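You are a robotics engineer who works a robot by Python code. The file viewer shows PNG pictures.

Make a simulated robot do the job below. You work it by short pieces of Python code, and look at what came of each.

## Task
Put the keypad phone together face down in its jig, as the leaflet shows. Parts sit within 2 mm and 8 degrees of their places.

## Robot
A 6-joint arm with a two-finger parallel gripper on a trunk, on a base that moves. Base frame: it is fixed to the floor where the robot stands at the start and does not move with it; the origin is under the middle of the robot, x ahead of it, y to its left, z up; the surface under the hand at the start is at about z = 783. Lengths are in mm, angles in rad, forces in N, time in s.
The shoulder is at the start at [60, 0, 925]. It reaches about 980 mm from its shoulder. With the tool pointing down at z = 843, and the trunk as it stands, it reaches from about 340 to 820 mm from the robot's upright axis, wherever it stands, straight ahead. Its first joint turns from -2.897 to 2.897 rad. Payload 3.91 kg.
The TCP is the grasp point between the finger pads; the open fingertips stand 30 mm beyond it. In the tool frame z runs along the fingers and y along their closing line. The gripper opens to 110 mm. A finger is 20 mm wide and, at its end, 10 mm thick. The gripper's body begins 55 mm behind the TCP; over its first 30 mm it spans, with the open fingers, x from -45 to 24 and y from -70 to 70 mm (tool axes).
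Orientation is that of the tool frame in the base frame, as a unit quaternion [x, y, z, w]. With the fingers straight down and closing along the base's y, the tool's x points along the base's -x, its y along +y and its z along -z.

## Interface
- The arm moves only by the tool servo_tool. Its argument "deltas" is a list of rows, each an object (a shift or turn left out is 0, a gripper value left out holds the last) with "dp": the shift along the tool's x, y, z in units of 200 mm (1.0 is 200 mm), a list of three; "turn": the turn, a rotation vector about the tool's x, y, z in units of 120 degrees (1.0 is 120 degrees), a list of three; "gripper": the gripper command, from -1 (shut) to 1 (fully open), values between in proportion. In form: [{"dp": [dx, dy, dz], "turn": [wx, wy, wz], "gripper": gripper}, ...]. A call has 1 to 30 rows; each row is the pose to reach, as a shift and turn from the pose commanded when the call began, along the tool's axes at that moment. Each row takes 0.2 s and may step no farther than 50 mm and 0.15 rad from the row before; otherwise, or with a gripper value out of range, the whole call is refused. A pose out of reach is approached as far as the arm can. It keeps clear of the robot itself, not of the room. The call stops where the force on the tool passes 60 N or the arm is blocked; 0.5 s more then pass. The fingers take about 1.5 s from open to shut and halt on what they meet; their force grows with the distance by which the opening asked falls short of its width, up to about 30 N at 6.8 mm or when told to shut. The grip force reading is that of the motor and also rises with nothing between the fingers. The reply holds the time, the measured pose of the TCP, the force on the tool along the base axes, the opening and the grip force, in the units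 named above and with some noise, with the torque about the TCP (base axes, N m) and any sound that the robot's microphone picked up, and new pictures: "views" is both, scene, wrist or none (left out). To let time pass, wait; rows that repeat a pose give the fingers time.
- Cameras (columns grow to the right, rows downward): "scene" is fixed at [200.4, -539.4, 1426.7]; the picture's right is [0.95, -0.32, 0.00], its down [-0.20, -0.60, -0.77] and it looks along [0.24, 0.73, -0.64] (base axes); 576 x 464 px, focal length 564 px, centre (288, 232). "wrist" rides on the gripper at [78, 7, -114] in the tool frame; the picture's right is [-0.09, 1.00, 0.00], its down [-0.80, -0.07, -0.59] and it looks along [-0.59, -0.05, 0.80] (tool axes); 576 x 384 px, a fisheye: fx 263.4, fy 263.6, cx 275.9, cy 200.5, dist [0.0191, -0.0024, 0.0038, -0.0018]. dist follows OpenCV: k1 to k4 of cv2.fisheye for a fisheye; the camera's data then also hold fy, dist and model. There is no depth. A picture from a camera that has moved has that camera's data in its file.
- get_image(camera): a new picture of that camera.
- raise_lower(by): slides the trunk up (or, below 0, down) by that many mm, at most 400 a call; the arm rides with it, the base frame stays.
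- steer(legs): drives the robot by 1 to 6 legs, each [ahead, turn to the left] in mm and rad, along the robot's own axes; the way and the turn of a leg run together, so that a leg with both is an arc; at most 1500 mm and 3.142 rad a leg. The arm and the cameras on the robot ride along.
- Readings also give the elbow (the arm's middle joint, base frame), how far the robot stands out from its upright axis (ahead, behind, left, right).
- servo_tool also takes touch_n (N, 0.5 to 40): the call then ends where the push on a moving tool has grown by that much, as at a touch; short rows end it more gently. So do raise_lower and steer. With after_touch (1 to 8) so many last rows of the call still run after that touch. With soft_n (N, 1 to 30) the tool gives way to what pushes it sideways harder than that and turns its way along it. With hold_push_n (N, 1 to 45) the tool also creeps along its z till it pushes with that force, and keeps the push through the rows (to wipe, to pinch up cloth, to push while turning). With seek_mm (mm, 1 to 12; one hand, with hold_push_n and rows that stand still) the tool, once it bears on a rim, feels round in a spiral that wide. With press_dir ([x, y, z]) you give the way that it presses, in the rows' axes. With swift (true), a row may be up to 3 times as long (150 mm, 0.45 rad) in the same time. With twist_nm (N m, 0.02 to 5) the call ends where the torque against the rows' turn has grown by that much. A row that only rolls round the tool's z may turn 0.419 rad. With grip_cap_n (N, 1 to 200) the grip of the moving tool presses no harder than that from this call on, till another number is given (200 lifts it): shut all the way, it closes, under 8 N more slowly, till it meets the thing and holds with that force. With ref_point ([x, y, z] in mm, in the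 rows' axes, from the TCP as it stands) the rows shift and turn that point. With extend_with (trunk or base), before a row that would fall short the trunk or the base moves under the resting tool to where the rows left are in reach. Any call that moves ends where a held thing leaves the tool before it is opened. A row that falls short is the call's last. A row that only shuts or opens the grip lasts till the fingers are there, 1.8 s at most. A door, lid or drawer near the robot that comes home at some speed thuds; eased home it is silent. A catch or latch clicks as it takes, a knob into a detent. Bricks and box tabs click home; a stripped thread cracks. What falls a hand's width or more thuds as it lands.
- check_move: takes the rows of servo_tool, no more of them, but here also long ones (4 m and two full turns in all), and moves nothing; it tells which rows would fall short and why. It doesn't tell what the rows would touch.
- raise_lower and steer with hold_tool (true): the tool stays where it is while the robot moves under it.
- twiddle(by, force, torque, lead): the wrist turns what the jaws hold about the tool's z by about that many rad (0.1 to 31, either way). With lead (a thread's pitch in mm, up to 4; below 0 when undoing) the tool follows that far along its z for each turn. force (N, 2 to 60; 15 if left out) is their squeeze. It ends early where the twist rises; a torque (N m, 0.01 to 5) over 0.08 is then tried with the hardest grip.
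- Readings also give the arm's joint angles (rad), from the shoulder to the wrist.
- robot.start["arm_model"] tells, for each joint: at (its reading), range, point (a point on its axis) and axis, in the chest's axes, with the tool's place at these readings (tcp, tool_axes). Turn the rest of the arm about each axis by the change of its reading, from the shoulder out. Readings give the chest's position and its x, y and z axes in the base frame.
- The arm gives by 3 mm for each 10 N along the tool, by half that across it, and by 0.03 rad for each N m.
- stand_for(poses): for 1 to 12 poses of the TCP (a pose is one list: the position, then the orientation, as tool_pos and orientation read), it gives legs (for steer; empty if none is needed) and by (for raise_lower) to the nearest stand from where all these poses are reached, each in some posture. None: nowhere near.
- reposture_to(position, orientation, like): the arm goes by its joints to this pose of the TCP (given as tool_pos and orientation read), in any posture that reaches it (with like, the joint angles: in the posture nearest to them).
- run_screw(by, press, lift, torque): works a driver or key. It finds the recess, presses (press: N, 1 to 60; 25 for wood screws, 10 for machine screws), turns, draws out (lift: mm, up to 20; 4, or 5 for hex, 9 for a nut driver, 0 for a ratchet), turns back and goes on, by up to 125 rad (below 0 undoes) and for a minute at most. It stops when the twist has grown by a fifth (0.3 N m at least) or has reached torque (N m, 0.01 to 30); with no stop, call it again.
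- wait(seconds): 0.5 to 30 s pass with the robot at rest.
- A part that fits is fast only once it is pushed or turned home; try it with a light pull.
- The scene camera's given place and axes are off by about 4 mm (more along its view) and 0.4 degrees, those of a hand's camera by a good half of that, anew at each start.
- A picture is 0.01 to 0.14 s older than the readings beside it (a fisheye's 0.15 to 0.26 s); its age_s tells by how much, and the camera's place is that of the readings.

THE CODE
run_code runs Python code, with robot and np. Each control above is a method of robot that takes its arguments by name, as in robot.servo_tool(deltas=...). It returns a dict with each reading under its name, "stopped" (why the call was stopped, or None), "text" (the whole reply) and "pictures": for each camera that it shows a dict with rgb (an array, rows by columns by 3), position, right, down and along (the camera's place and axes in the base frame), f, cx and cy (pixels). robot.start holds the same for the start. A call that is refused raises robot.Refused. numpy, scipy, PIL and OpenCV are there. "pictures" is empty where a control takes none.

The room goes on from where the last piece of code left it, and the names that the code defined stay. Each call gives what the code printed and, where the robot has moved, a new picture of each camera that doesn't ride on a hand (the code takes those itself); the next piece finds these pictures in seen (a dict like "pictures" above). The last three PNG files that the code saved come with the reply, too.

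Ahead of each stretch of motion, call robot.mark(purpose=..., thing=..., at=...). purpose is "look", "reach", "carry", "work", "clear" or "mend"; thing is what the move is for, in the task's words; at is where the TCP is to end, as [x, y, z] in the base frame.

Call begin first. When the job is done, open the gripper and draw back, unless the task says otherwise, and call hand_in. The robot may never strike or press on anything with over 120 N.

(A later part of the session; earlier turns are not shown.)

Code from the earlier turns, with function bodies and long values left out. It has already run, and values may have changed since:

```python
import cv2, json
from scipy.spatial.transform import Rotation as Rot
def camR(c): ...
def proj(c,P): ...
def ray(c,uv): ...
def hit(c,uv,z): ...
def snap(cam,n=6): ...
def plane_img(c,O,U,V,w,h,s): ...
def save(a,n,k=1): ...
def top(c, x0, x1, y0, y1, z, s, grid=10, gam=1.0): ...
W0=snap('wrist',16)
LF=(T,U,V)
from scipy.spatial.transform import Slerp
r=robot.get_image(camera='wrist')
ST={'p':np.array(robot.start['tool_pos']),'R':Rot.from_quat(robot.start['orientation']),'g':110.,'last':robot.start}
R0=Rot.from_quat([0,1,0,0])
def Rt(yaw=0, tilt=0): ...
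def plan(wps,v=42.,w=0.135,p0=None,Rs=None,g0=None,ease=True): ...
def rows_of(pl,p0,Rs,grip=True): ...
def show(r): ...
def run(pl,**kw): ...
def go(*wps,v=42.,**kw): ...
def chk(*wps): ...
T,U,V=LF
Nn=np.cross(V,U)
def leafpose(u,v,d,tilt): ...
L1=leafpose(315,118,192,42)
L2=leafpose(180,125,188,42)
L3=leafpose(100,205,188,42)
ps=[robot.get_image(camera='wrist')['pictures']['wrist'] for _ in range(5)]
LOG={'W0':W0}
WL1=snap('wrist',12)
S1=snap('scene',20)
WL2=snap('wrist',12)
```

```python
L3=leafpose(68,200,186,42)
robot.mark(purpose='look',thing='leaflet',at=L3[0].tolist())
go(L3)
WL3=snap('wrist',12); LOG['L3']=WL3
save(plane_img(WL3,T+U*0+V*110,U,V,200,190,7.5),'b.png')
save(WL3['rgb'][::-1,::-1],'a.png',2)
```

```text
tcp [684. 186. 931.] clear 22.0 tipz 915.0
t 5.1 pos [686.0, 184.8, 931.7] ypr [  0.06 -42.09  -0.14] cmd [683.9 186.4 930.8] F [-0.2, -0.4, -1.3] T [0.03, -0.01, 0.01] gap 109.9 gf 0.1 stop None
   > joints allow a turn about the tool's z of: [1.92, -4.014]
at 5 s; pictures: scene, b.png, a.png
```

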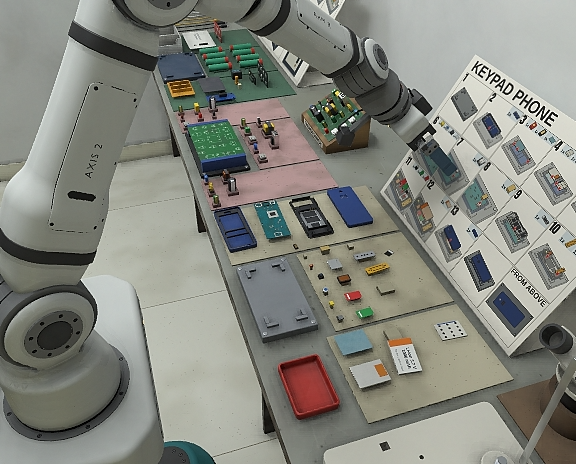

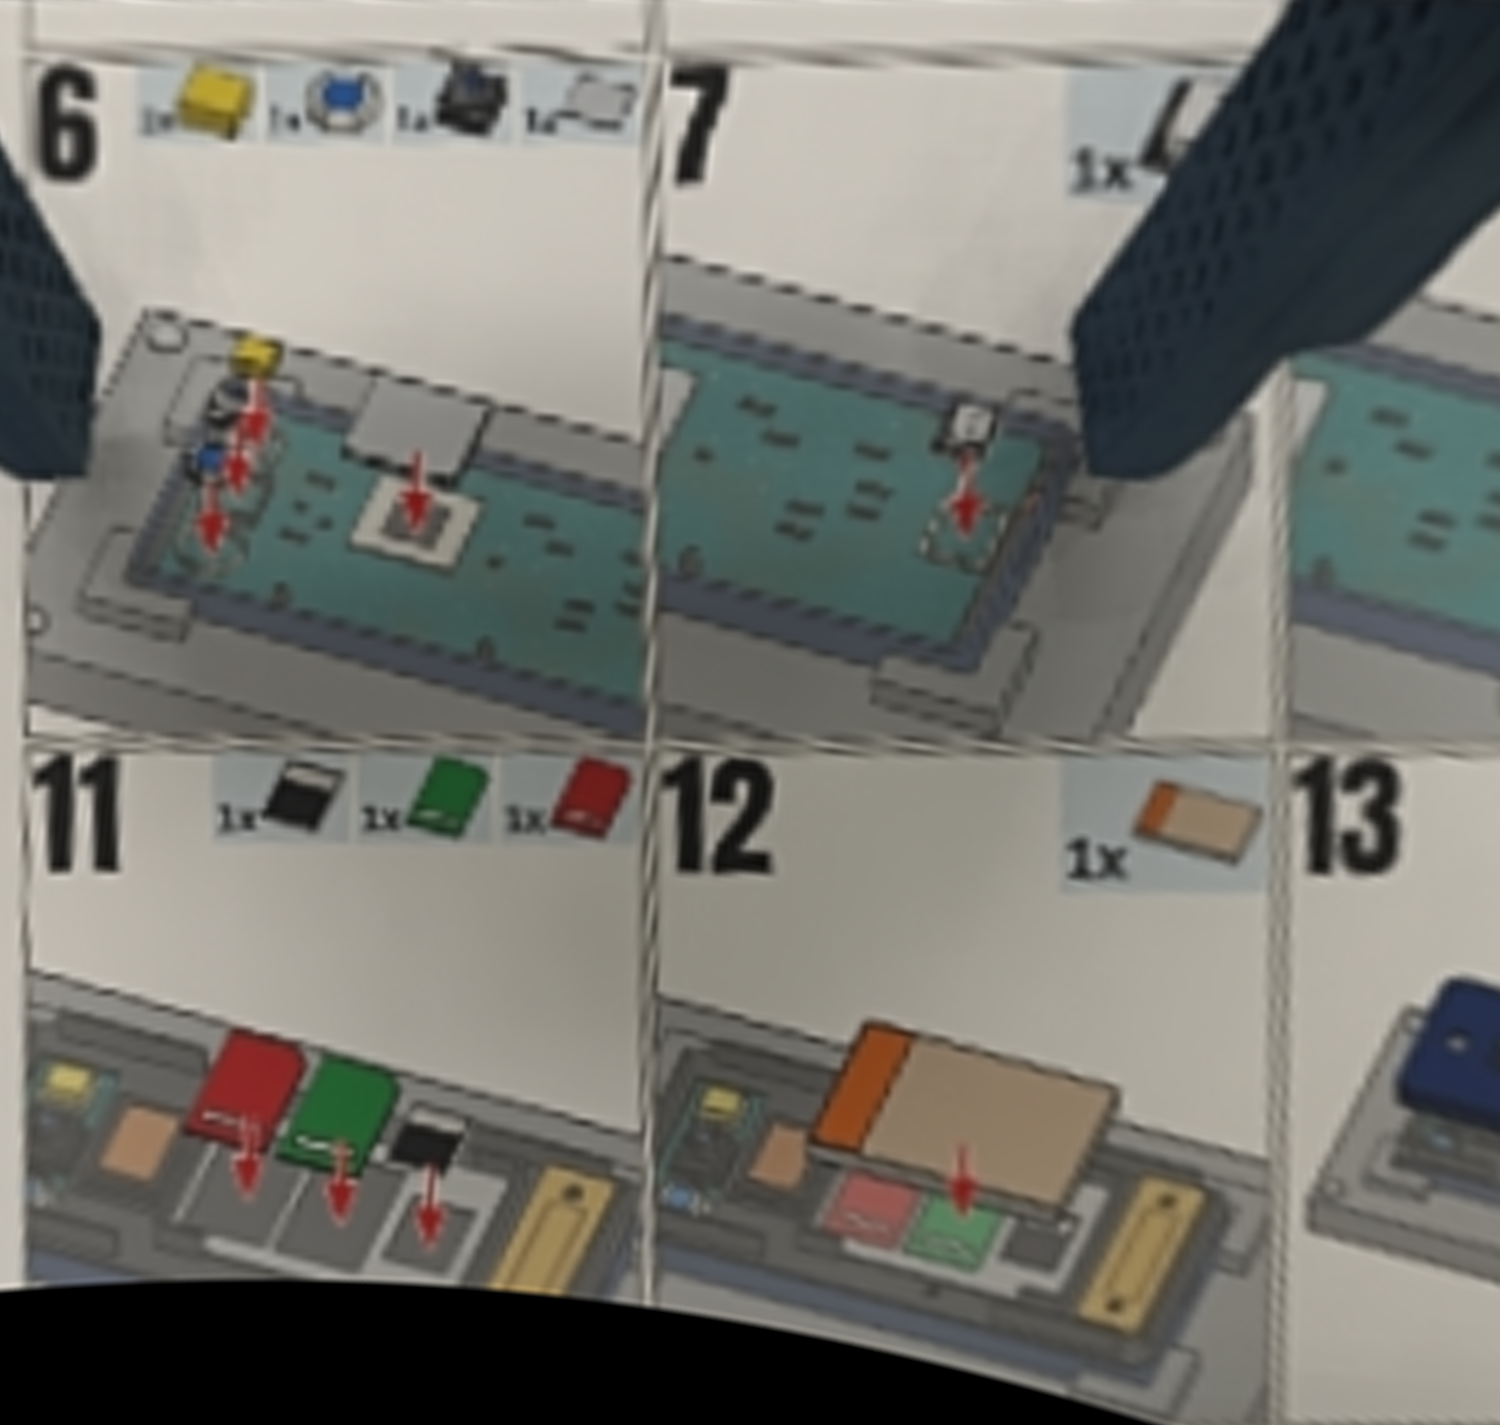

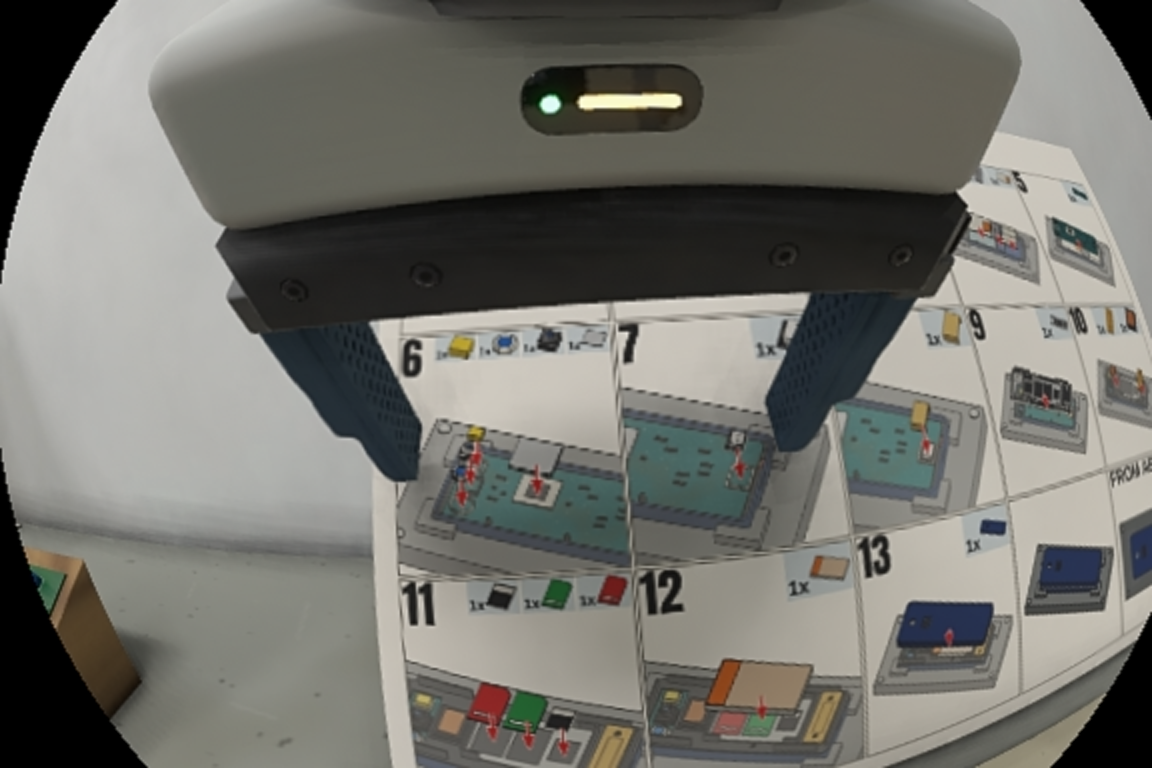

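```python
def sn(name,n=10):
    c=snap('wrist',n); c['gap']=ST['last']['finger_gap']; c['tp']=np.array(ST['last']['tool_pos']); c['tq']=np.array(ST['last']['orientation']); LOG[name]=c; return c
robot.mark(purpose='reach',thing='front shell',at=[357,240,865])
go(([610,198,925],Rt(-15,22),100),([500,212,895],Rt(-45,0),85))
c=sn('A1')
save(c['rgb'][::-1,::-1],'a.png',2)
save(top(c,400,640,30,320,788,5,20),'b.png')
```

```text
t 7.6 pos [501.4, 212.2, 895.5] ypr [-44.92  -0.41  -0.08] cmd [500. 212. 895.] F [-0.5, 0.3, 0.8] T [-0.01, 0.05, 0.01] gap 85.0 gf 0.0 stop None
   > joints allow a turn about the tool's z of: [1.745, -4.189]
at 8 s; pictures: scene, a.png, b.png
```

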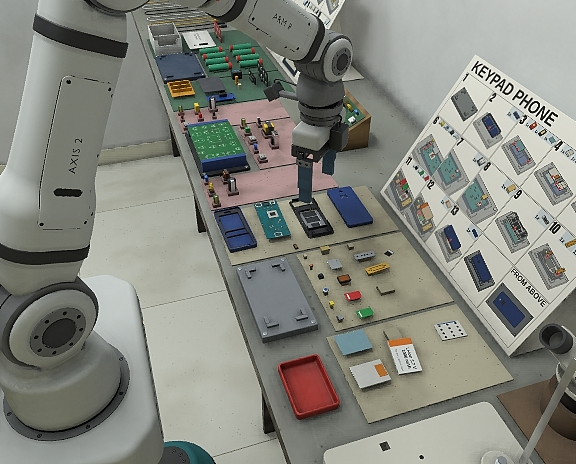

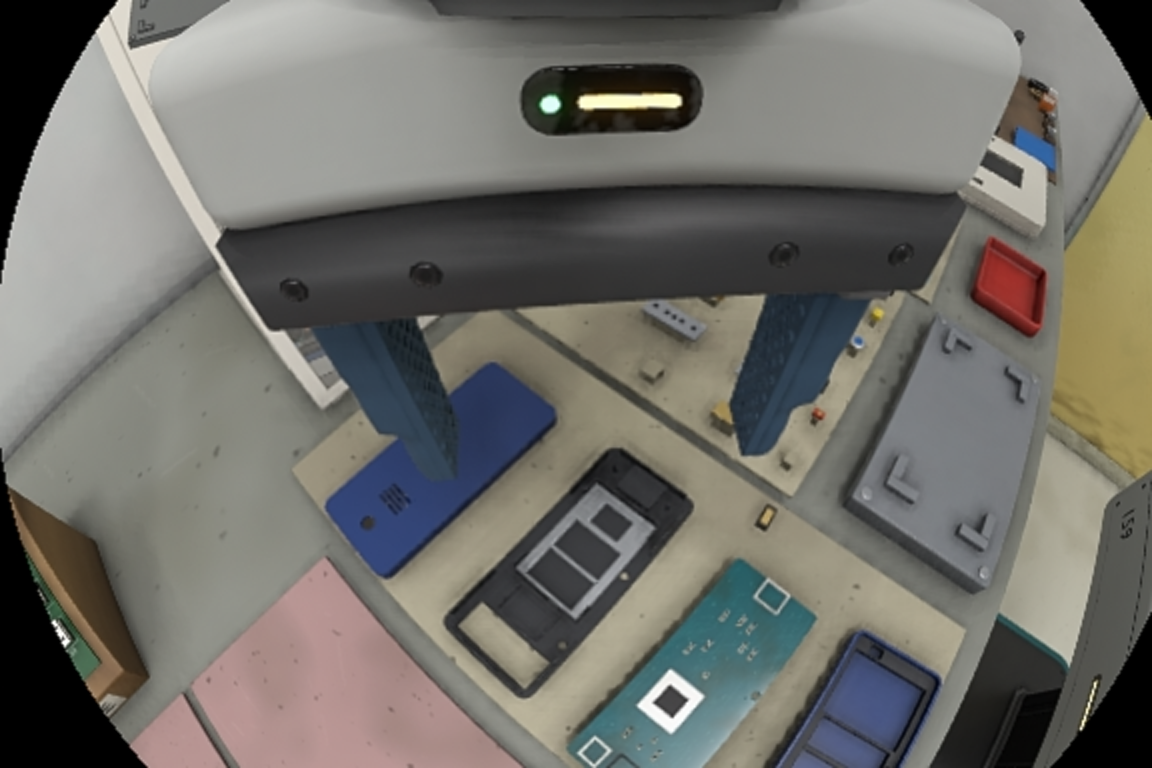

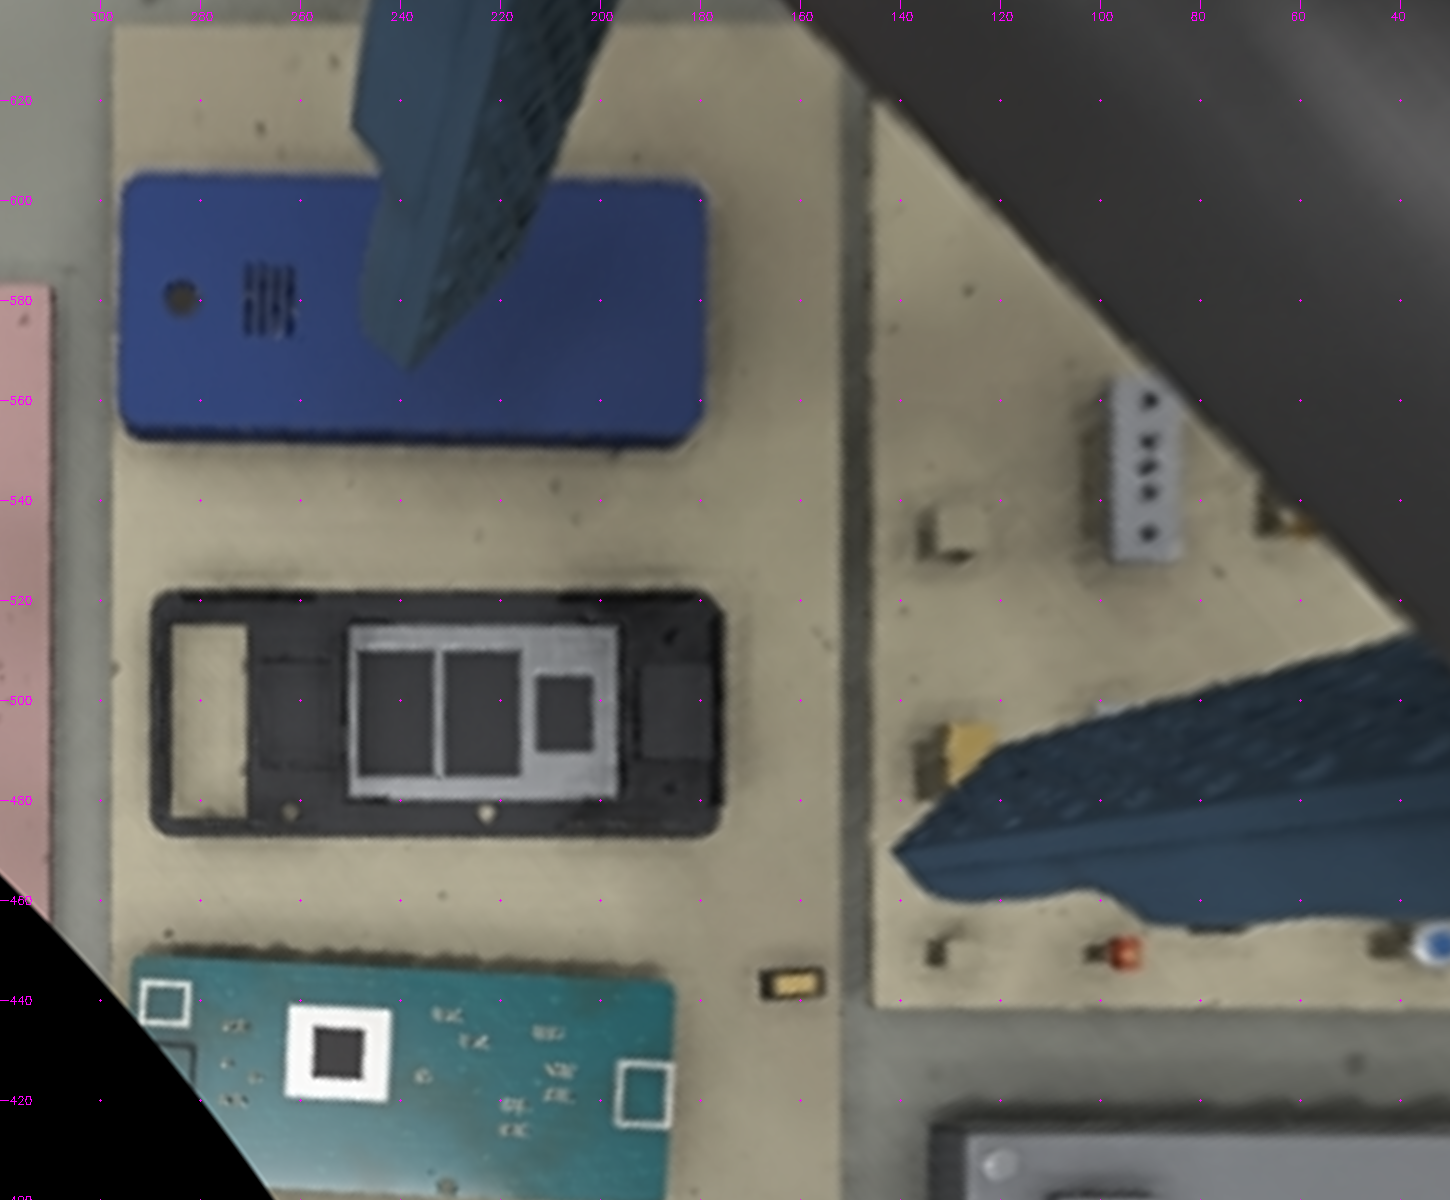

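```python
go(([358,240,845],Rt(-90,0),68))
c=sn('A2')
save(c['rgb'][::-1,::-1],'a.png',2)
save(top(c,315,460,140,315,790,8,10,0.7),'b.png')
```

```text
t 9.5 pos [358.4, 241.2, 846.7] ypr [-9.e+01 -8.e-02  8.e-02] cmd [358. 240. 845.] F [-0.1, -0.6, -0.1] T [0.01, 0.02, 0.02] gap 68.1 gf 0.0 stop None
   > joints allow a turn about the tool's z of: [0.698, -5.236]
at 10 s; pictures: scene, a.png, b.png
```

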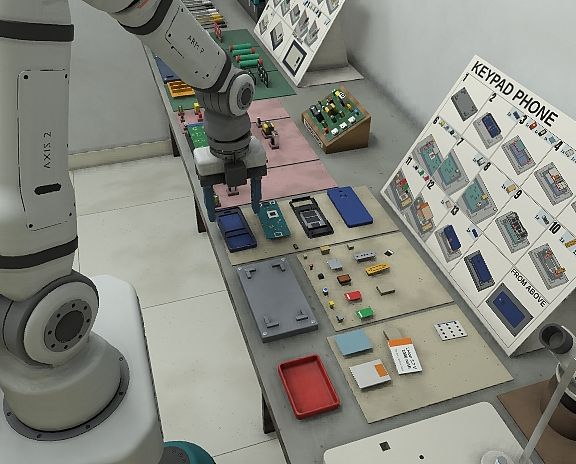

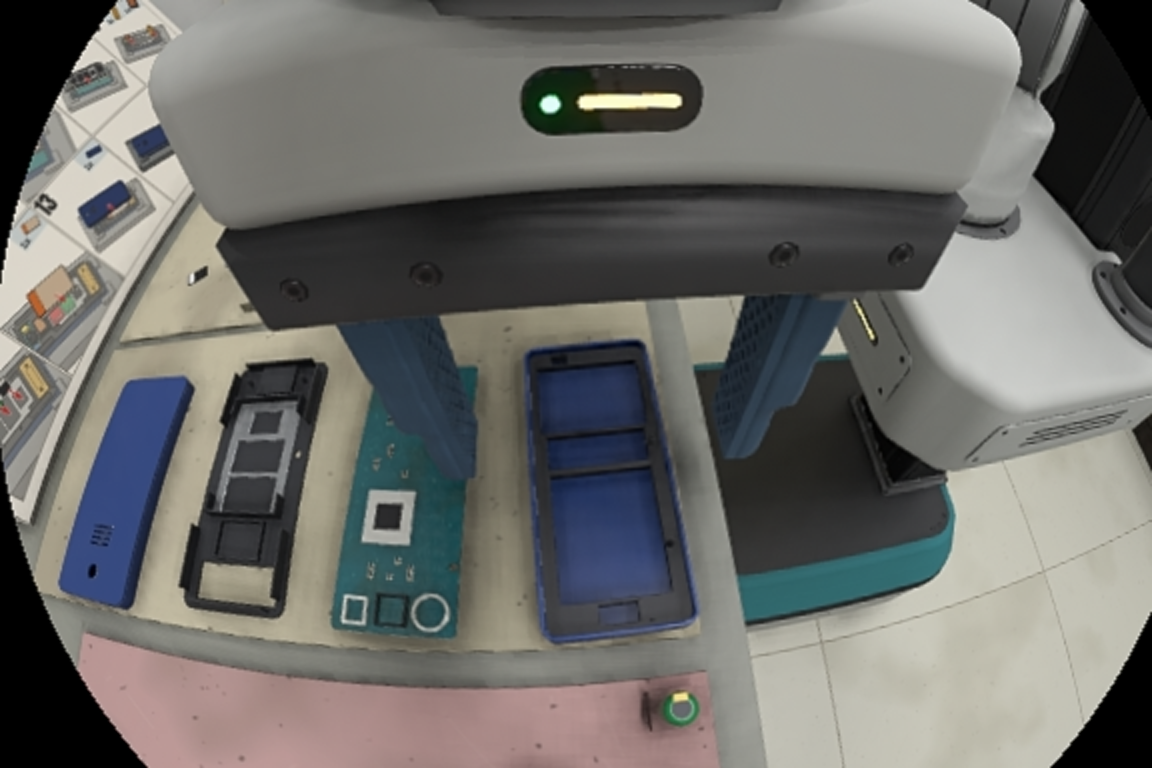

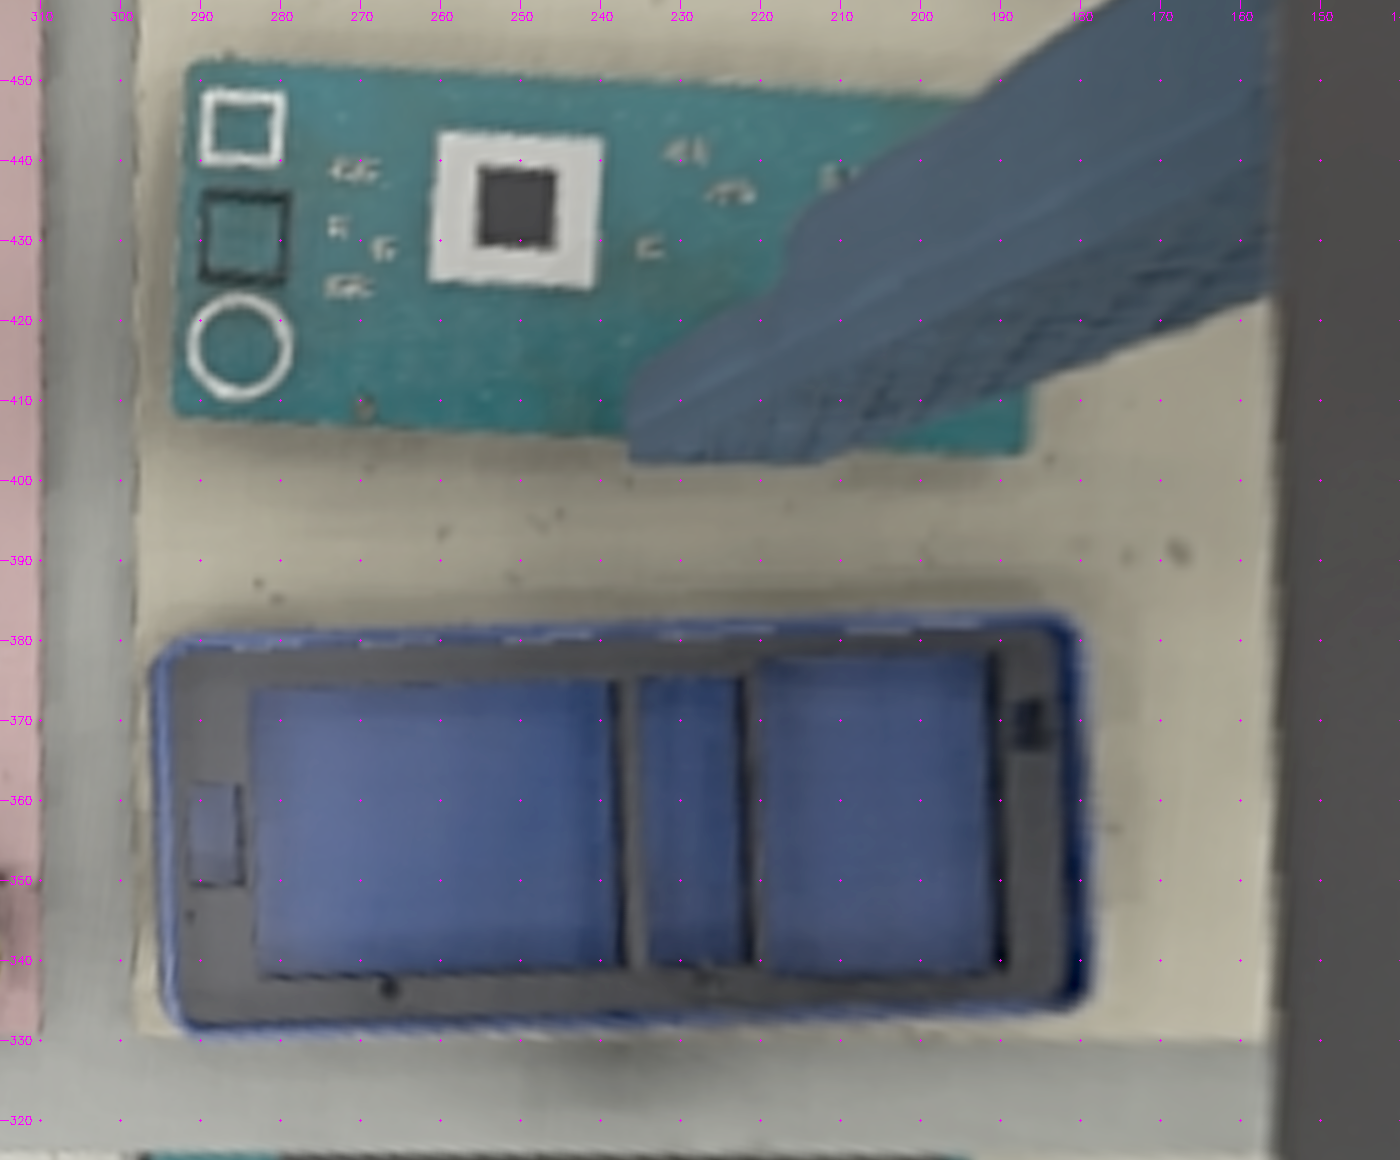

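```python
W0['tp']=np.array(robot.start['tool_pos']);W0['tq']=np.array(robot.start['orientation']);W0['gap']=109.9
for k in ['W0','A1','A2']:
    c=LOG[k]; R=Rot.from_quat(c['tq']); print(k,R.inv().apply(c['position']-c['tp']).round(2), (camR(c)@R.as_matrix()).round(4).tolist())
def crop(c,u0,u1,v0,v1,k=8,gam=1.,grid=10):
    im=cv2.resize(np.clip(c['rgb'][v0:v1,u0:u1],0,255).astype(np.float32),None,fx=k,fy=k,interpolation=cv2.INTER_CUBIC)
    im=np.ascontiguousarray((255*(np.clip(im,0,255)/255)**gam).astype(np.uint8))
    if grid:
        for u in range(-(-u0//grid)*grid,u1,grid):
            q=int((u-u0+.5)*k); cv2.putText(im,str(u),(q-10,14),0,.4,(255,0,255),1)
            for v in range(-(-v0//grid)*grid,v1,grid):
                cv2.circle(im,(q,int((v-v0+.5)*k)),1,(255,0,255),-1)
        for v in range(-(-v0//grid)*grid,v1,grid): cv2.putText(im,str(v),(0,int((v-v0+.5)*k)+4),0,.4,(255,0,255),1)
    return im
save(crop(WL1,150,410,130,245,6,.7),'a.png')
save(crop(LOG['A1'],150,410,130,245,6,.7),'b.png')
save(crop(LOG['A2'],150,410,130,245,6,.7),'c.png')
```

```text
W0 [  76.7    6.2 -114.6] [[-0.089, 0.996, 0.0009], [-0.8011, -0.071, -0.5943], [-0.5919, -0.0536, 0.8042]]
A1 [  77.67    5.88 -115.06] [[-0.0867, 0.9962, 0.0003], [-0.8022, -0.0696, -0.5931], [-0.5908, -0.0517, 0.8052]]
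A2 [  75.34    5.86 -114.1 ] [[-0.0869, 0.9962, -0.0002], [-0.8012, -0.07, -0.5943], [-0.5921, -0.0515, 0.8042]]
at 10 s; pictures: a.png, b.png, c.png
```

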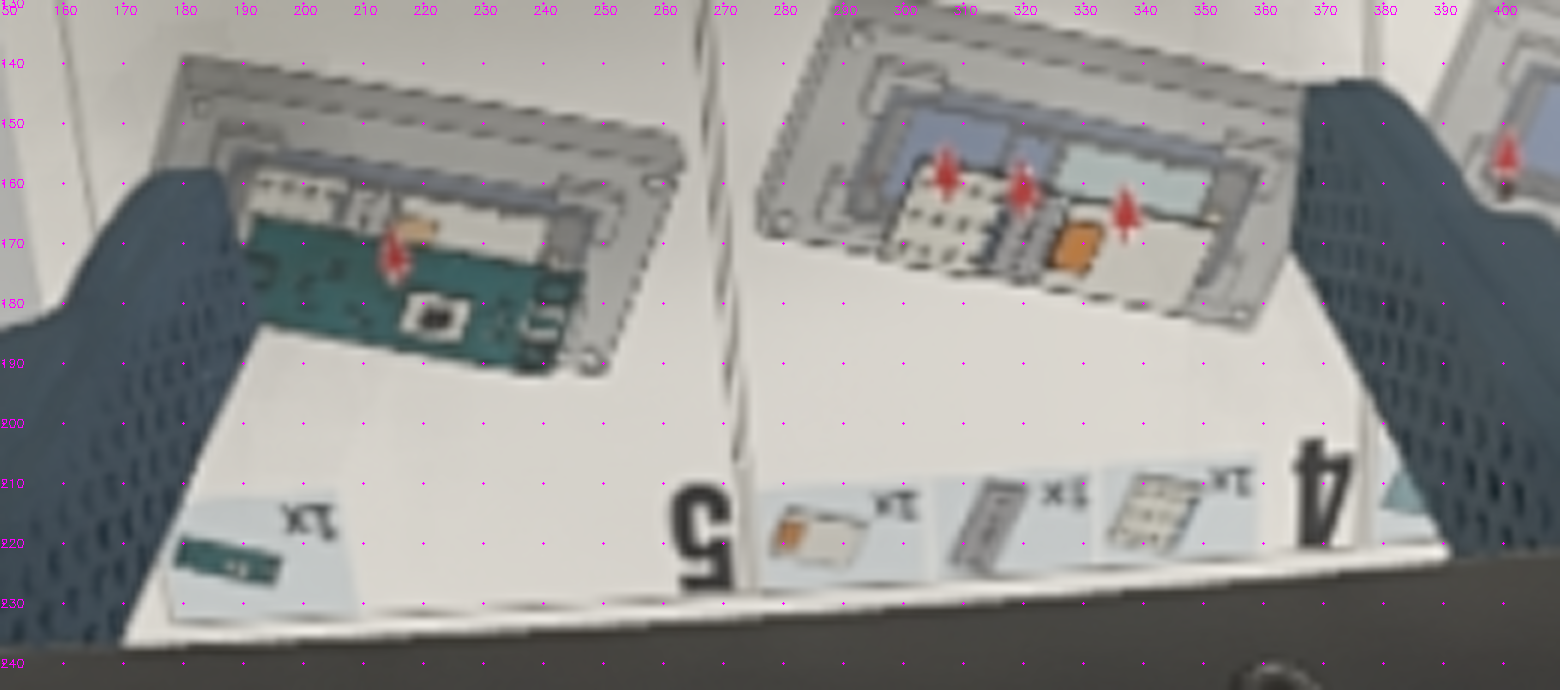

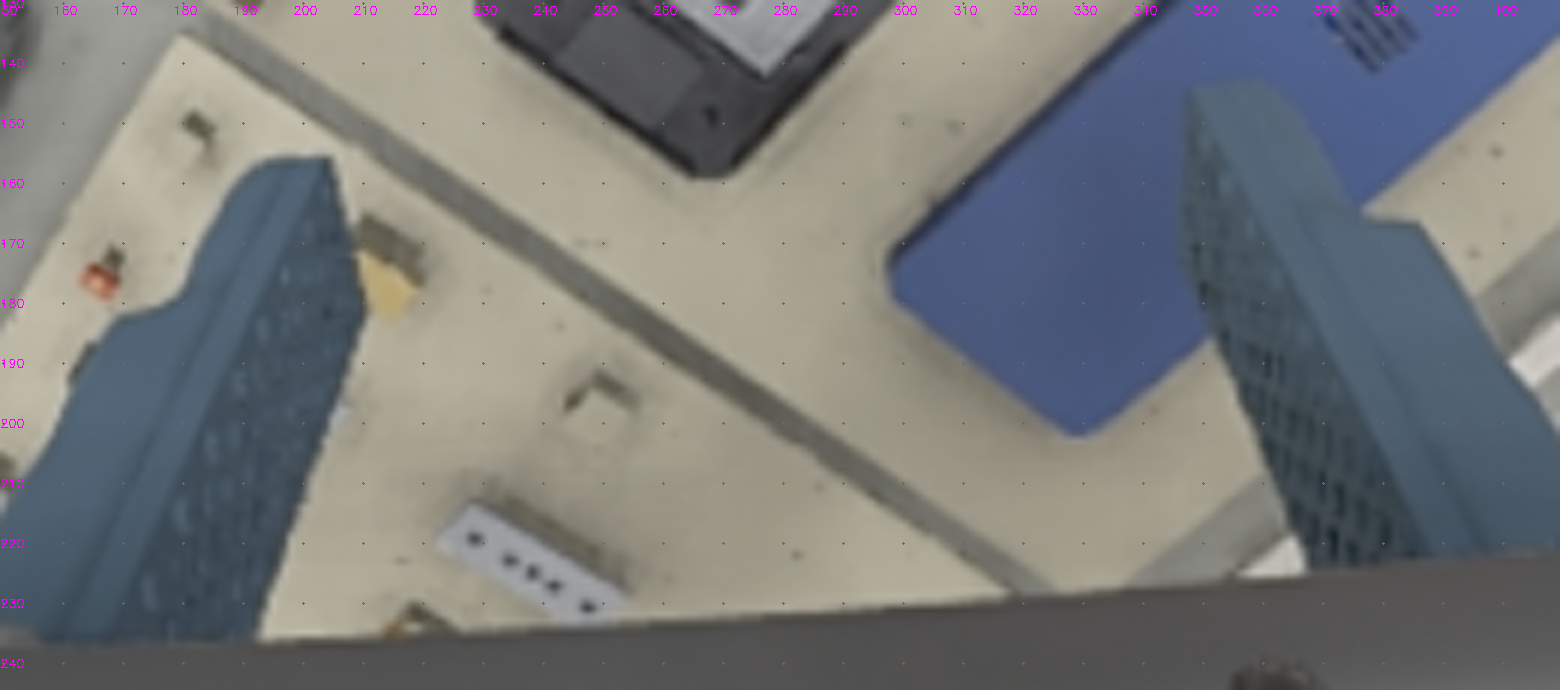

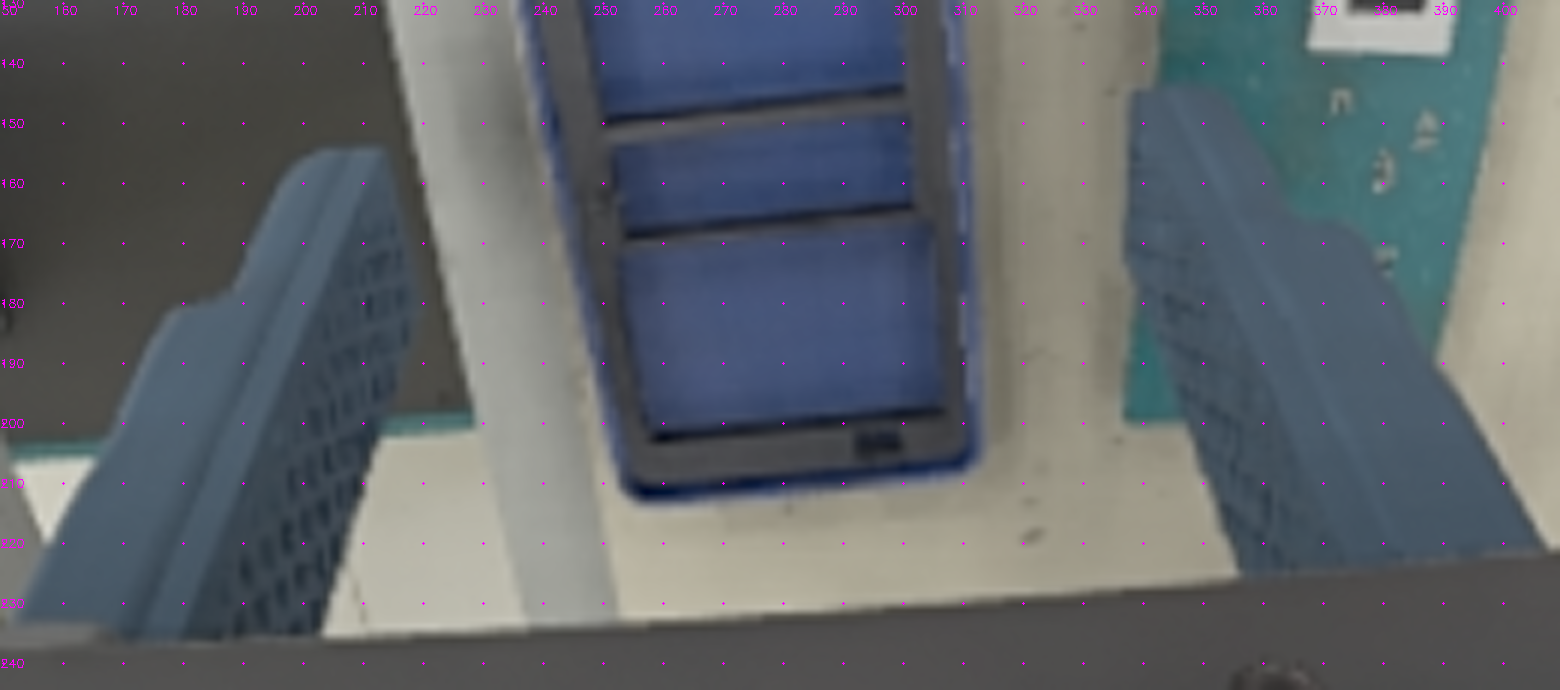

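```python
from scipy.optimize import least_squares
from scipy.ndimage import gaussian_filter, map_coordinates
def gray(c):
    if 'g' not in c: c['g']=np.sqrt(np.clip(c['rgb'].astype(np.float32).mean(2),0,255)+5)*16
    return c['g']
def robomask(c):
    m=np.ones(c['rgb'].shape[:2],np.uint8)
    if c.get('model')!='fisheye': return m
    cv2.fillPoly(m,[np.array([[0,300],[60,260],[92,236],[200,232],[300,227],[440,215],[470,250],[520,330],[576,384],[0,384]])],0)
    g=c.get('gap',110); 
    nom={'position':np.array([77,6.3,-114.5]),'right':[-.087,.9962,0],'down':[-.8015,-.07,-.594],'along':[-.5916,-.052,.8045],**{k:c[k] for k in('f','fy','cx','cy','dist','model')}}
    for s in(-1,1):
        P=[[x,s*(g/2+y),z] for x in(-13,13) for (y,z) in((-2,33),(13,33),(22,5),(26,-50),(-2,-50))]
        cv2.fillConvexPoly(m,cv2.convexHull(proj(nom,P).astype(np.int32)),0)
    yy,xx=np.mgrid[:384,:576]; m[np.hypot(xx-c['cx'],yy-c['cy'])>270]=0
    if 'held' in c: cv2.fillConvexPoly(m,cv2.convexHull(proj(nom,c['held']).astype(np.int32)),0)
    return m
def patch(c,P,h,s,src=None):
    a=np.arange(-h,h+1)/s; X,Y=np.meshgrid(a,a,indexing='ij')
    uv=proj(c,np.stack([P[0]+X,P[1]+Y,np.full_like(X,P[2])],-1)).astype(np.float32)
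    return cv2.remap(gray(c) if src is None else src,uv[...,0],uv[...,1],cv2.INTER_CUBIC if src is None else cv2.INTER_NEAREST)
def res_mm(c,P):
    J=np.array([proj(c,np.array(P)+d)-proj(c,P) for d in([1,0,0],[0,1,0])]); return 1/np.linalg.svd(J)[1][-1]
def match(ca,cb,uv,zs,srch=2.0,hw=5.,s=3):
    best=None
    for z in zs:
        P=hit(ca,uv,z); q=proj(cb,P)
        if not(4<q[0]<cb['rgb'].shape[1]-4 and 4<q[1]<cb['rgb'].shape[0]-4): continue
        ra,rb=res_mm(ca,P),res_mm(cb,P); h=int(max(hw,3.2*max(ra,rb))*s); m=int(srch*s)
        if max(ra,rb)>2.6: continue
        if patch(cb,P,h+m,s,cb['mask']).min()==0 or patch(ca,P,h,s,ca['mask']).min()==0: continue
        A=patch(ca,P,h,s);B=patch(cb,P,h+m,s)
        sg=0.55*np.sqrt(abs(ra**2-rb**2))*s
        if ra<rb:A=gaussian_filter(A,sg)
        else:B=gaussian_filter(B,sg)
        A=A-gaussian_filter(A,3*s,mode='nearest');B=B-gaussian_filter(B,3*s,mode='nearest')
        N=cv2.matchTemplate(B,A,cv2.TM_CCOEFF_NORMED); i,j=np.unravel_index(N.argmax(),N.shape)
        if i in(0,2*m) or j in(0,2*m): continue
        H=np.array([[N[i+1,j]+N[i-1,j]-2*N[i,j],(N[i+1,j+1]+N[i-1,j-1]-N[i+1,j-1]-N[i-1,j+1])/4],[0,N[i,j+1]+N[i,j-1]-2*N[i,j]]]);H[1,0]=H[0,1]
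        ev=np.linalg.eigvalsh(-H)
        if ev[0]<0.18*ev[1] or ev[0]<=0: continue
        d=-np.linalg.solve(H,[(N[i+1,j]-N[i-1,j])/2,(N[i,j+1]-N[i,j-1])/2])
        if best is None or N[i,j]>best[0]: best=(N[i,j],proj(cb,P+np.array([(i+d[0]-m)/s,(j+d[1]-m)/s,0])),z)
    return best
S1['mask']=robomask(S1); LOG['S1']=S1
for k in LOG: LOG[k]['mask']=robomask(LOG[k])
TR=[]
def tracks(ref,others,zs=(784,789,794),thr=.86,srch=3.,cams=None):
    cams=cams or LOG; ca=cams[ref]; out=[]
    pts=cv2.goodFeaturesToTrack(gaussian_filter(gray(ca),.7),260,0.004,6,mask=cv2.erode(ca['mask'],np.ones((9,9),np.uint8)),blockSize=5)[:,0]
    for uv in pts:
        P=hit(ca,uv,785)
        if not(318<P[0]<650 and -260<P[1]<330): continue
        t={ref:uv.astype(float)}
        for o in others:
            b=match(ca,cams[o],uv,zs,srch)
            if b and b[0]>thr: t[o]=b[1]
        if len(t)>1: out.append(t)
    return out
TR=tracks('A1',['A2','W0','S1'])+tracks('A2',['A1','W0','S1'])+tracks('W0',['S1'])
print(len(TR),[sum(k in t for t in TR) for k in('A1','A2','W0','S1')],sum(len(t)>2 for t in TR))
```

```text
89 [70, 75, 72, 2] 41
at 10 s; pictures: none, as the robot has not moved
```

```python
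from scipy.sparse import lil_matrix
def adj(c,d):
    M=camR(c); o=dict(c); o['position']=np.asarray(c['position'])+d[:3]@M
    M2=Rot.from_rotvec(d[3:]/1000).as_matrix().T@M; o['right'],o['down'],o['along']=M2; return o
def tri(obs):
    A=np.zeros((3,3));b=np.zeros(3)
    for c,uv in obs:
        d=ray(c,uv);Q=np.eye(3)-np.outer(d,d); w=c['f']**2/np.sum((np.asarray(c['position'])-[450,100,785])**2) ;A+=Q*w;b+=w*Q@c['position']
    return np.linalg.solve(A,b)
def BA(TR,sp=0.3,sr=1.0,verbose=True):
    names=sorted({k for t in TR for k in t}); n=len(names)
    idx={k:np.array([i for i,t in enumerate(TR) if k in t]) for k in names}
    uvs={k:np.array([TR[i][k] for i in idx[k]]) for k in names}
    X0=np.array([tri([(LOG[k],t[k]) for k in t]) for t in TR])
    def cams(x): return {k:adj(LOG[k],(x[:6] if k[0]!='S' else 0)+x[6+6*i:12+6*i]) for i,k in enumerate(names)}
    npar=6+6*n
    def f(x):
        C=cams(x);X=x[npar:].reshape(-1,3); r=[((proj(C[k],X[idx[k]])-uvs[k])/0.2).ravel() for k in names]
        r.append(x[:6]/np.array([2.5]*3+[4]*3))
        for i,k in enumerate(names): r.append(x[6+6*i:12+6*i]/(np.array([sp]*3+[sr]*3) if k[0]!='S' else np.array([5]*3+[8]*3)))
        return np.concatenate(r)
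    x0=np.r_[np.zeros(npar),X0.ravel()]; m=len(f(x0)); Sp=lil_matrix((m,len(x0))); row=0
    for i,k in enumerate(names):
        for j in idx[k]:
            Sp[row:row+2,:6]=1;Sp[row:row+2,6+6*i:12+6*i]=1;Sp[row:row+2,npar+3*j:npar+3*j+3]=1;row+=2
    for j in range(npar):Sp[row+j,j]=1
    from scipy.optimize._numdiff import approx_derivative,group_columns
    import scipy.sparse as sps, scipy.sparse.linalg as spl
    Sp=Sp.tocsr(); grp=group_columns(Sp); x=x0
    for it in range(25):
        r=f(x); J=approx_derivative(f,x,method='2-point',abs_step=1e-4,sparsity=(Sp,grp))
        w=np.ones(m); e=np.repeat(np.linalg.norm(r[:row].reshape(-1,2),axis=1),2); w[:row]=1/(1+(e/(1.5 if it>4 else 6))**2)
        H=(J.T@sps.diags(w)@J+1e-6*sps.eye(len(x))).tocsc(); x=x-spl.spsolve(H,J.T@(w*r))
    cov=np.linalg.inv(H.toarray())[:6,:6]
    if verbose:
        print('mount',x[:6].round(2),'sd',np.sqrt(np.diag(cov)).round(2),'median px',(np.median(e)*.2).round(3))
        for i,k in enumerate(names): print(k,len(idx[k]),x[6+6*i:12+6*i].round(2))
    return x[:6],cams(x),x[npar:].reshape(-1,3)
D,CC,X=BA(TR)
print(np.sort(X[:,2]).round(1))
D,CC,X=BA(TR,0.02,0.05)
print(np.sort(X[:,2]).round(1))
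```

```text
mount [-0.66  1.05  1.25 -2.84  7.72 -4.97] sd [0.62 1.54 1.98 1.9  1.64 2.15] median px 0.076
A1 70 [-0.    0.01  0.45 -0.37  0.44  0.09]
A2 75 [-0.07  0.06 -0.3   0.06 -0.87  0.72]
S1 2 [ 0.1  -1.26 -0.32  2.79  0.99 -0.84]
W0 72 [ 0.07 -0.06 -0.13  0.14  0.91 -1.12]
[783.9 785.5 786.  786.  786.2 786.2 786.3 786.3 786.5 786.5 786.6 786.6
 786.7 786.7 786.8 786.9 787.  787.  787.1 787.2 787.2 787.8 787.9 788.
 788.1 788.3 788.3 788.3 788.3 788.4 788.4 788.4 788.4 788.4 788.4 788.4
 788.4 788.4 788.4 788.5 788.5 788.6 788.6 788.7 789.1 789.2 789.2 790.3
 790.6 790.6 791.6 792.7 793.8 793.9 794.1 794.1 794.4 794.4 794.8 794.8
 794.9 794.9 795.  795.1 795.1 795.2 795.2 795.2 795.3 795.3 795.3 795.3
 795.4 795.4 795.4 795.4 795.5 795.5 795.5 795.5 795.5 795.6 795.6 795.7
 795.7 795.7 795.8 795.8 796.4]
mount [-0.64  1.37  1.48 -2.89  9.88 -6.72] sd [0.28 1.48 1.95 1.63 0.59 0.91] median px 0.091
A1 70 [ 0.   -0.    0.   -0.    0.01  0.  ]
A2 75 [-0.    0.   -0.   -0.   -0.    0.01]
S1 2 [ 0.38 -1.26 -0.31  2.77  1.48 -0.94]
W0 72 [-0.   -0.   -0.    0.    0.   -0.01]
[784.3 785.8 786.  786.5 786.5 786.5 786.6 786.6 786.7 786.9 786.9 786.9
 786.9 787.1 787.1 787.2 787.2 787.3 787.4 787.4 787.6 788.3 788.4 788.5
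 788.5 788.6 788.6 788.6 788.6 788.7 788.7 788.7 788.7 788.7 788.7 788.7
 788.7 788.8 788.8 788.8 788.8 788.8 788.9 789.  789.4 789.4 789.5 790.7
 790.8 791.  791.9 793.6 793.6 794.5 794.5 794.6 794.7 794.8 795.4 795.4
 795.4 795.4 795.5 795.6 795.6 795.7 795.7 795.8 795.8 795.8 795.8 795.8
 795.9 795.9 795.9 795.9 795.9 795.9 796.  796.  796.  796.2 796.3 796.3
 796.3 796.3 796.4 796.4 796.7]
at 10 s; pictures: none, as the robot has not moved
```

```python
FC=[(85,-1,10,204.5,155.7),(85,-1,-10,210.5,181.2),(85,1,10,347.2,144.2),(85,1,-10,346.2,172),
(68.1,-1,10,213.5,154),(68.1,-1,-10,219.7,179.5),(68.1,1,10,338.2,144.5),(68.1,1,-10,337,172.5),
(109.9,-1,10,186.5,157.8),(109.9,-1,-10,192.5,183.7),(109.9,1,10,367,143.7),(109.9,1,-10,364.7,171.5)]
for k,tp,tq in [('L1',[721.0,-60.4,1006.6],[0.2,-41.84,-0.2]),('L2',[721.6,73.6,997.5],[0.2,-41.84,-0.2]),('L3',[686.0,184.8,931.7],[0.06,-42.09,-0.14])]:
    LOG[k]['tp']=np.array(tp);LOG[k]['tq']=(Rot.from_euler('ZYX',tq,degrees=True)*R0).as_quat();LOG[k]['gap']=109.9
def camtool():
    ks=[k for k in LOG if 'tp' in LOG[k]]
    ps=np.array([Rot.from_quat(LOG[k]['tq']).inv().apply(LOG[k]['position']-LOG[k]['tp']) for k in ks])
    Ms=Rot.from_matrix([camR(LOG[k])@Rot.from_quat(LOG[k]['tq']).as_matrix() for k in ks])
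    return ps,Ms
ps,Ms=camtool(); print(ps.round(2),ps.mean(0)); print(((Ms.mean().inv()*Ms).as_rotvec()*1000).round(1)); print(Ms.mean().as_matrix())
M=Ms.mean().as_matrix(); intr={k:W0[k] for k in('f','fy','cx','cy','dist','model')}
NOM={'position':ps.mean(0),'right':M[0],'down':M[1],'along':M[2],**intr}
Pf=np.array([[x,s*g/2,30] for g,s,x,u,v in FC]);uvf=np.array([[u,v] for g,s,x,u,v in FC])
print((proj(NOM,Pf)-uvf).round(1))
print((proj(adj(NOM,D),Pf)-uvf).round(1))
sol=least_squares(lambda p:(proj(adj(NOM,D),Pf+p[:3]+np.c_[np.sign(Pf[:,0])*p[3],np.sign(Pf[:,1])*p[4],0*Pf[:,0]])-uvf).ravel(),np.zeros(5));print(sol.x.round(2),sol.fun.round(2))
```

```text
[[  76.7     6.2  -114.6 ]
 [  76.76    5.97 -113.04]
 [  78.81    6.87 -114.35]
 [  78.01    5.96 -115.49]
 [  77.67    5.88 -115.06]
 [  75.34    5.86 -114.1 ]] [  77.21529902    6.12434021 -114.43973556]
[[-1.   0.3 -2. ]
 [ 0.7  2.  -0.5]
 [ 1.   1.7  1.1]
 [-0.4 -3.3  1. ]
 [-0.4 -1.2  0.3]
 [ 0.1  0.4  0.1]]
[[-8.69806303e-02  9.96209997e-01 -1.06842351e-04]
 [-8.01428407e-01 -7.00376527e-02 -5.93975787e-01]
 [-5.91732100e-01 -5.15787618e-02  8.04482911e-01]]
[[ 2.8 -1.2]
 [ 3.4  0.3]
 [-2.  -0.5]
 [-2.5 -0.1]
 [ 6.8 -0.9]
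 [ 6.5  1. ]
 [-6.6 -0.1]
 [-6.   0.2]
 [ 2.3 -1.1]
 [ 3.8 -0.6]
 [-2.4 -0.8]
 [-2.6 -0.6]]
[[ 1.  -5. ]
 [ 1.4 -3.1]
 [-2.6 -3.4]
 [-3.4 -2.7]
 [ 5.1 -4.7]
 [ 4.6 -2.4]
 [-7.3 -3.2]
 [-7.  -2.5]
 [ 0.3 -5.1]
 [ 1.6 -4.1]
 [-2.9 -3.5]
 [-3.4 -3.1]]
[-11.51  -0.11  16.64   0.84   7.94] [-1.57 -0.66 -1.2   0.04  2.15  0.59  1.15  0.07  1.04 -0.14  0.62  0.85
 -0.87  0.76 -1.    0.16 -0.11 -0.96  1.04 -1.14 -0.4   0.55 -1.03 -0.23]
at 10 s; pictures: none, as the robot has not moved
```

```python
rs=[robot.get_image(camera='wrist') for _ in range(3)]
for r in rs: print(r['taken'],r['pictures']['wrist']['age_s'],r['pictures']['wrist']['position'])
print(LOG['A2']['position'])
c=snap('wrist',8)
d=np.abs(c['rgb']-LOG['A2']['rgb']).mean(2)
save(np.hstack([d*8,np.abs(rs[0]['pictures']['wrist']['rgb'].astype(float)-c['rgb']).mean(2)*8]),'a.png',1.5)
save(crop(c,150,410,130,245,6,.7),'c.png')
```

```text
0.218 [364.1 316.7 960.7]
 0.218 [364.1 316.7 960.7]
 0.218 [364.1 316.7 960.7]
[364.1 316.7 960.7]
at 10 s; pictures: a.png, c.png
```

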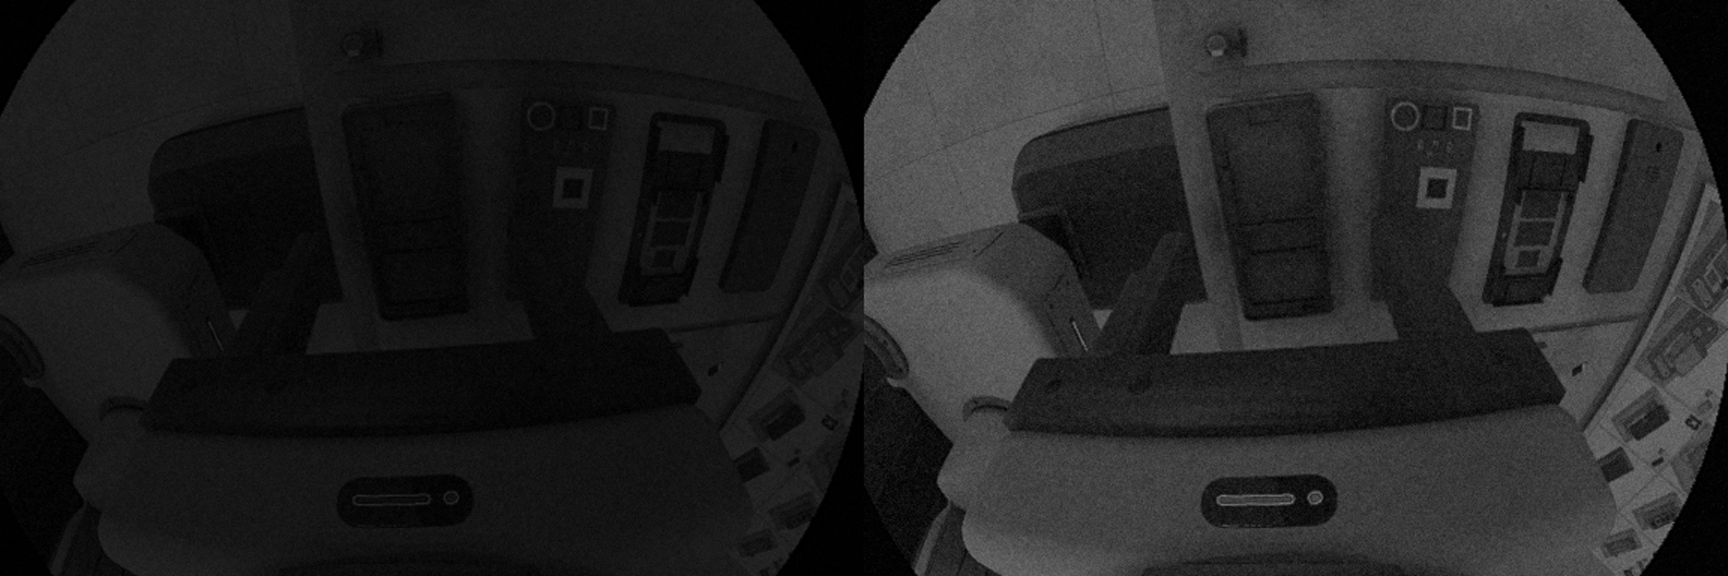

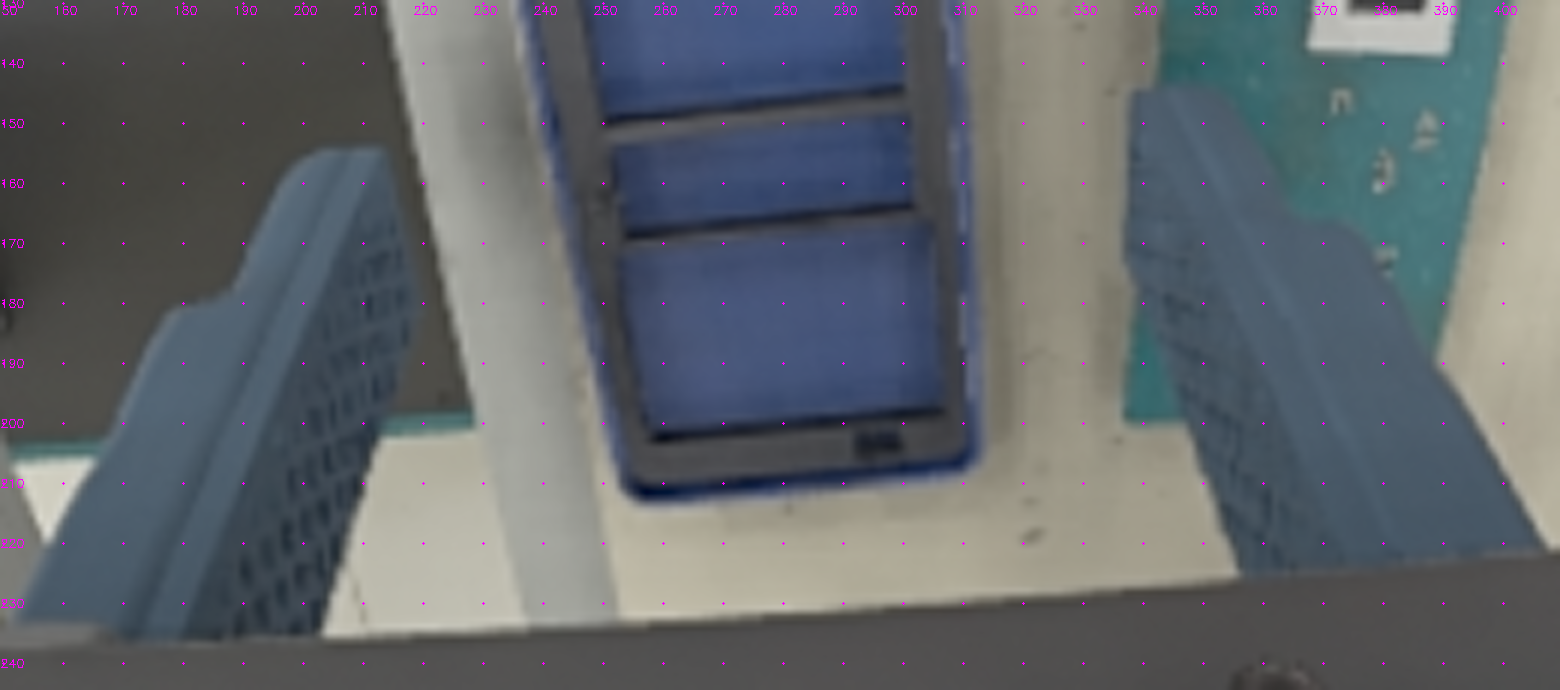

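```python
r=robot.wait(seconds=0.5); ST['last']=r; show(r)
c=sn('A3'); print(c['position'],c['age_s'],LOG['A2']['position'])
d=np.abs(c['rgb']-LOG['A2']['rgb']).mean(2)
save(d*6,'a.png',2)
save(crop(c,150,410,130,245,6,.7),'c.png')
```

```text
t 10.0 pos [358.7, 241.2, 846.7] ypr [-8.984e+01 -8.000e-02  8.000e-02] cmd [358. 240. 845.] F [0.5, 0.3, 0.6] T [-0.02, -0.01, 0.02] gap 68.1 gf 0.0 stop None
   > mean force: [-0.07, 0.22, 0.22]
[364.4 316.8 960.7] 0.227 [364.1 316.7 960.7]
at 10 s; pictures: scene, a.png, c.png
```

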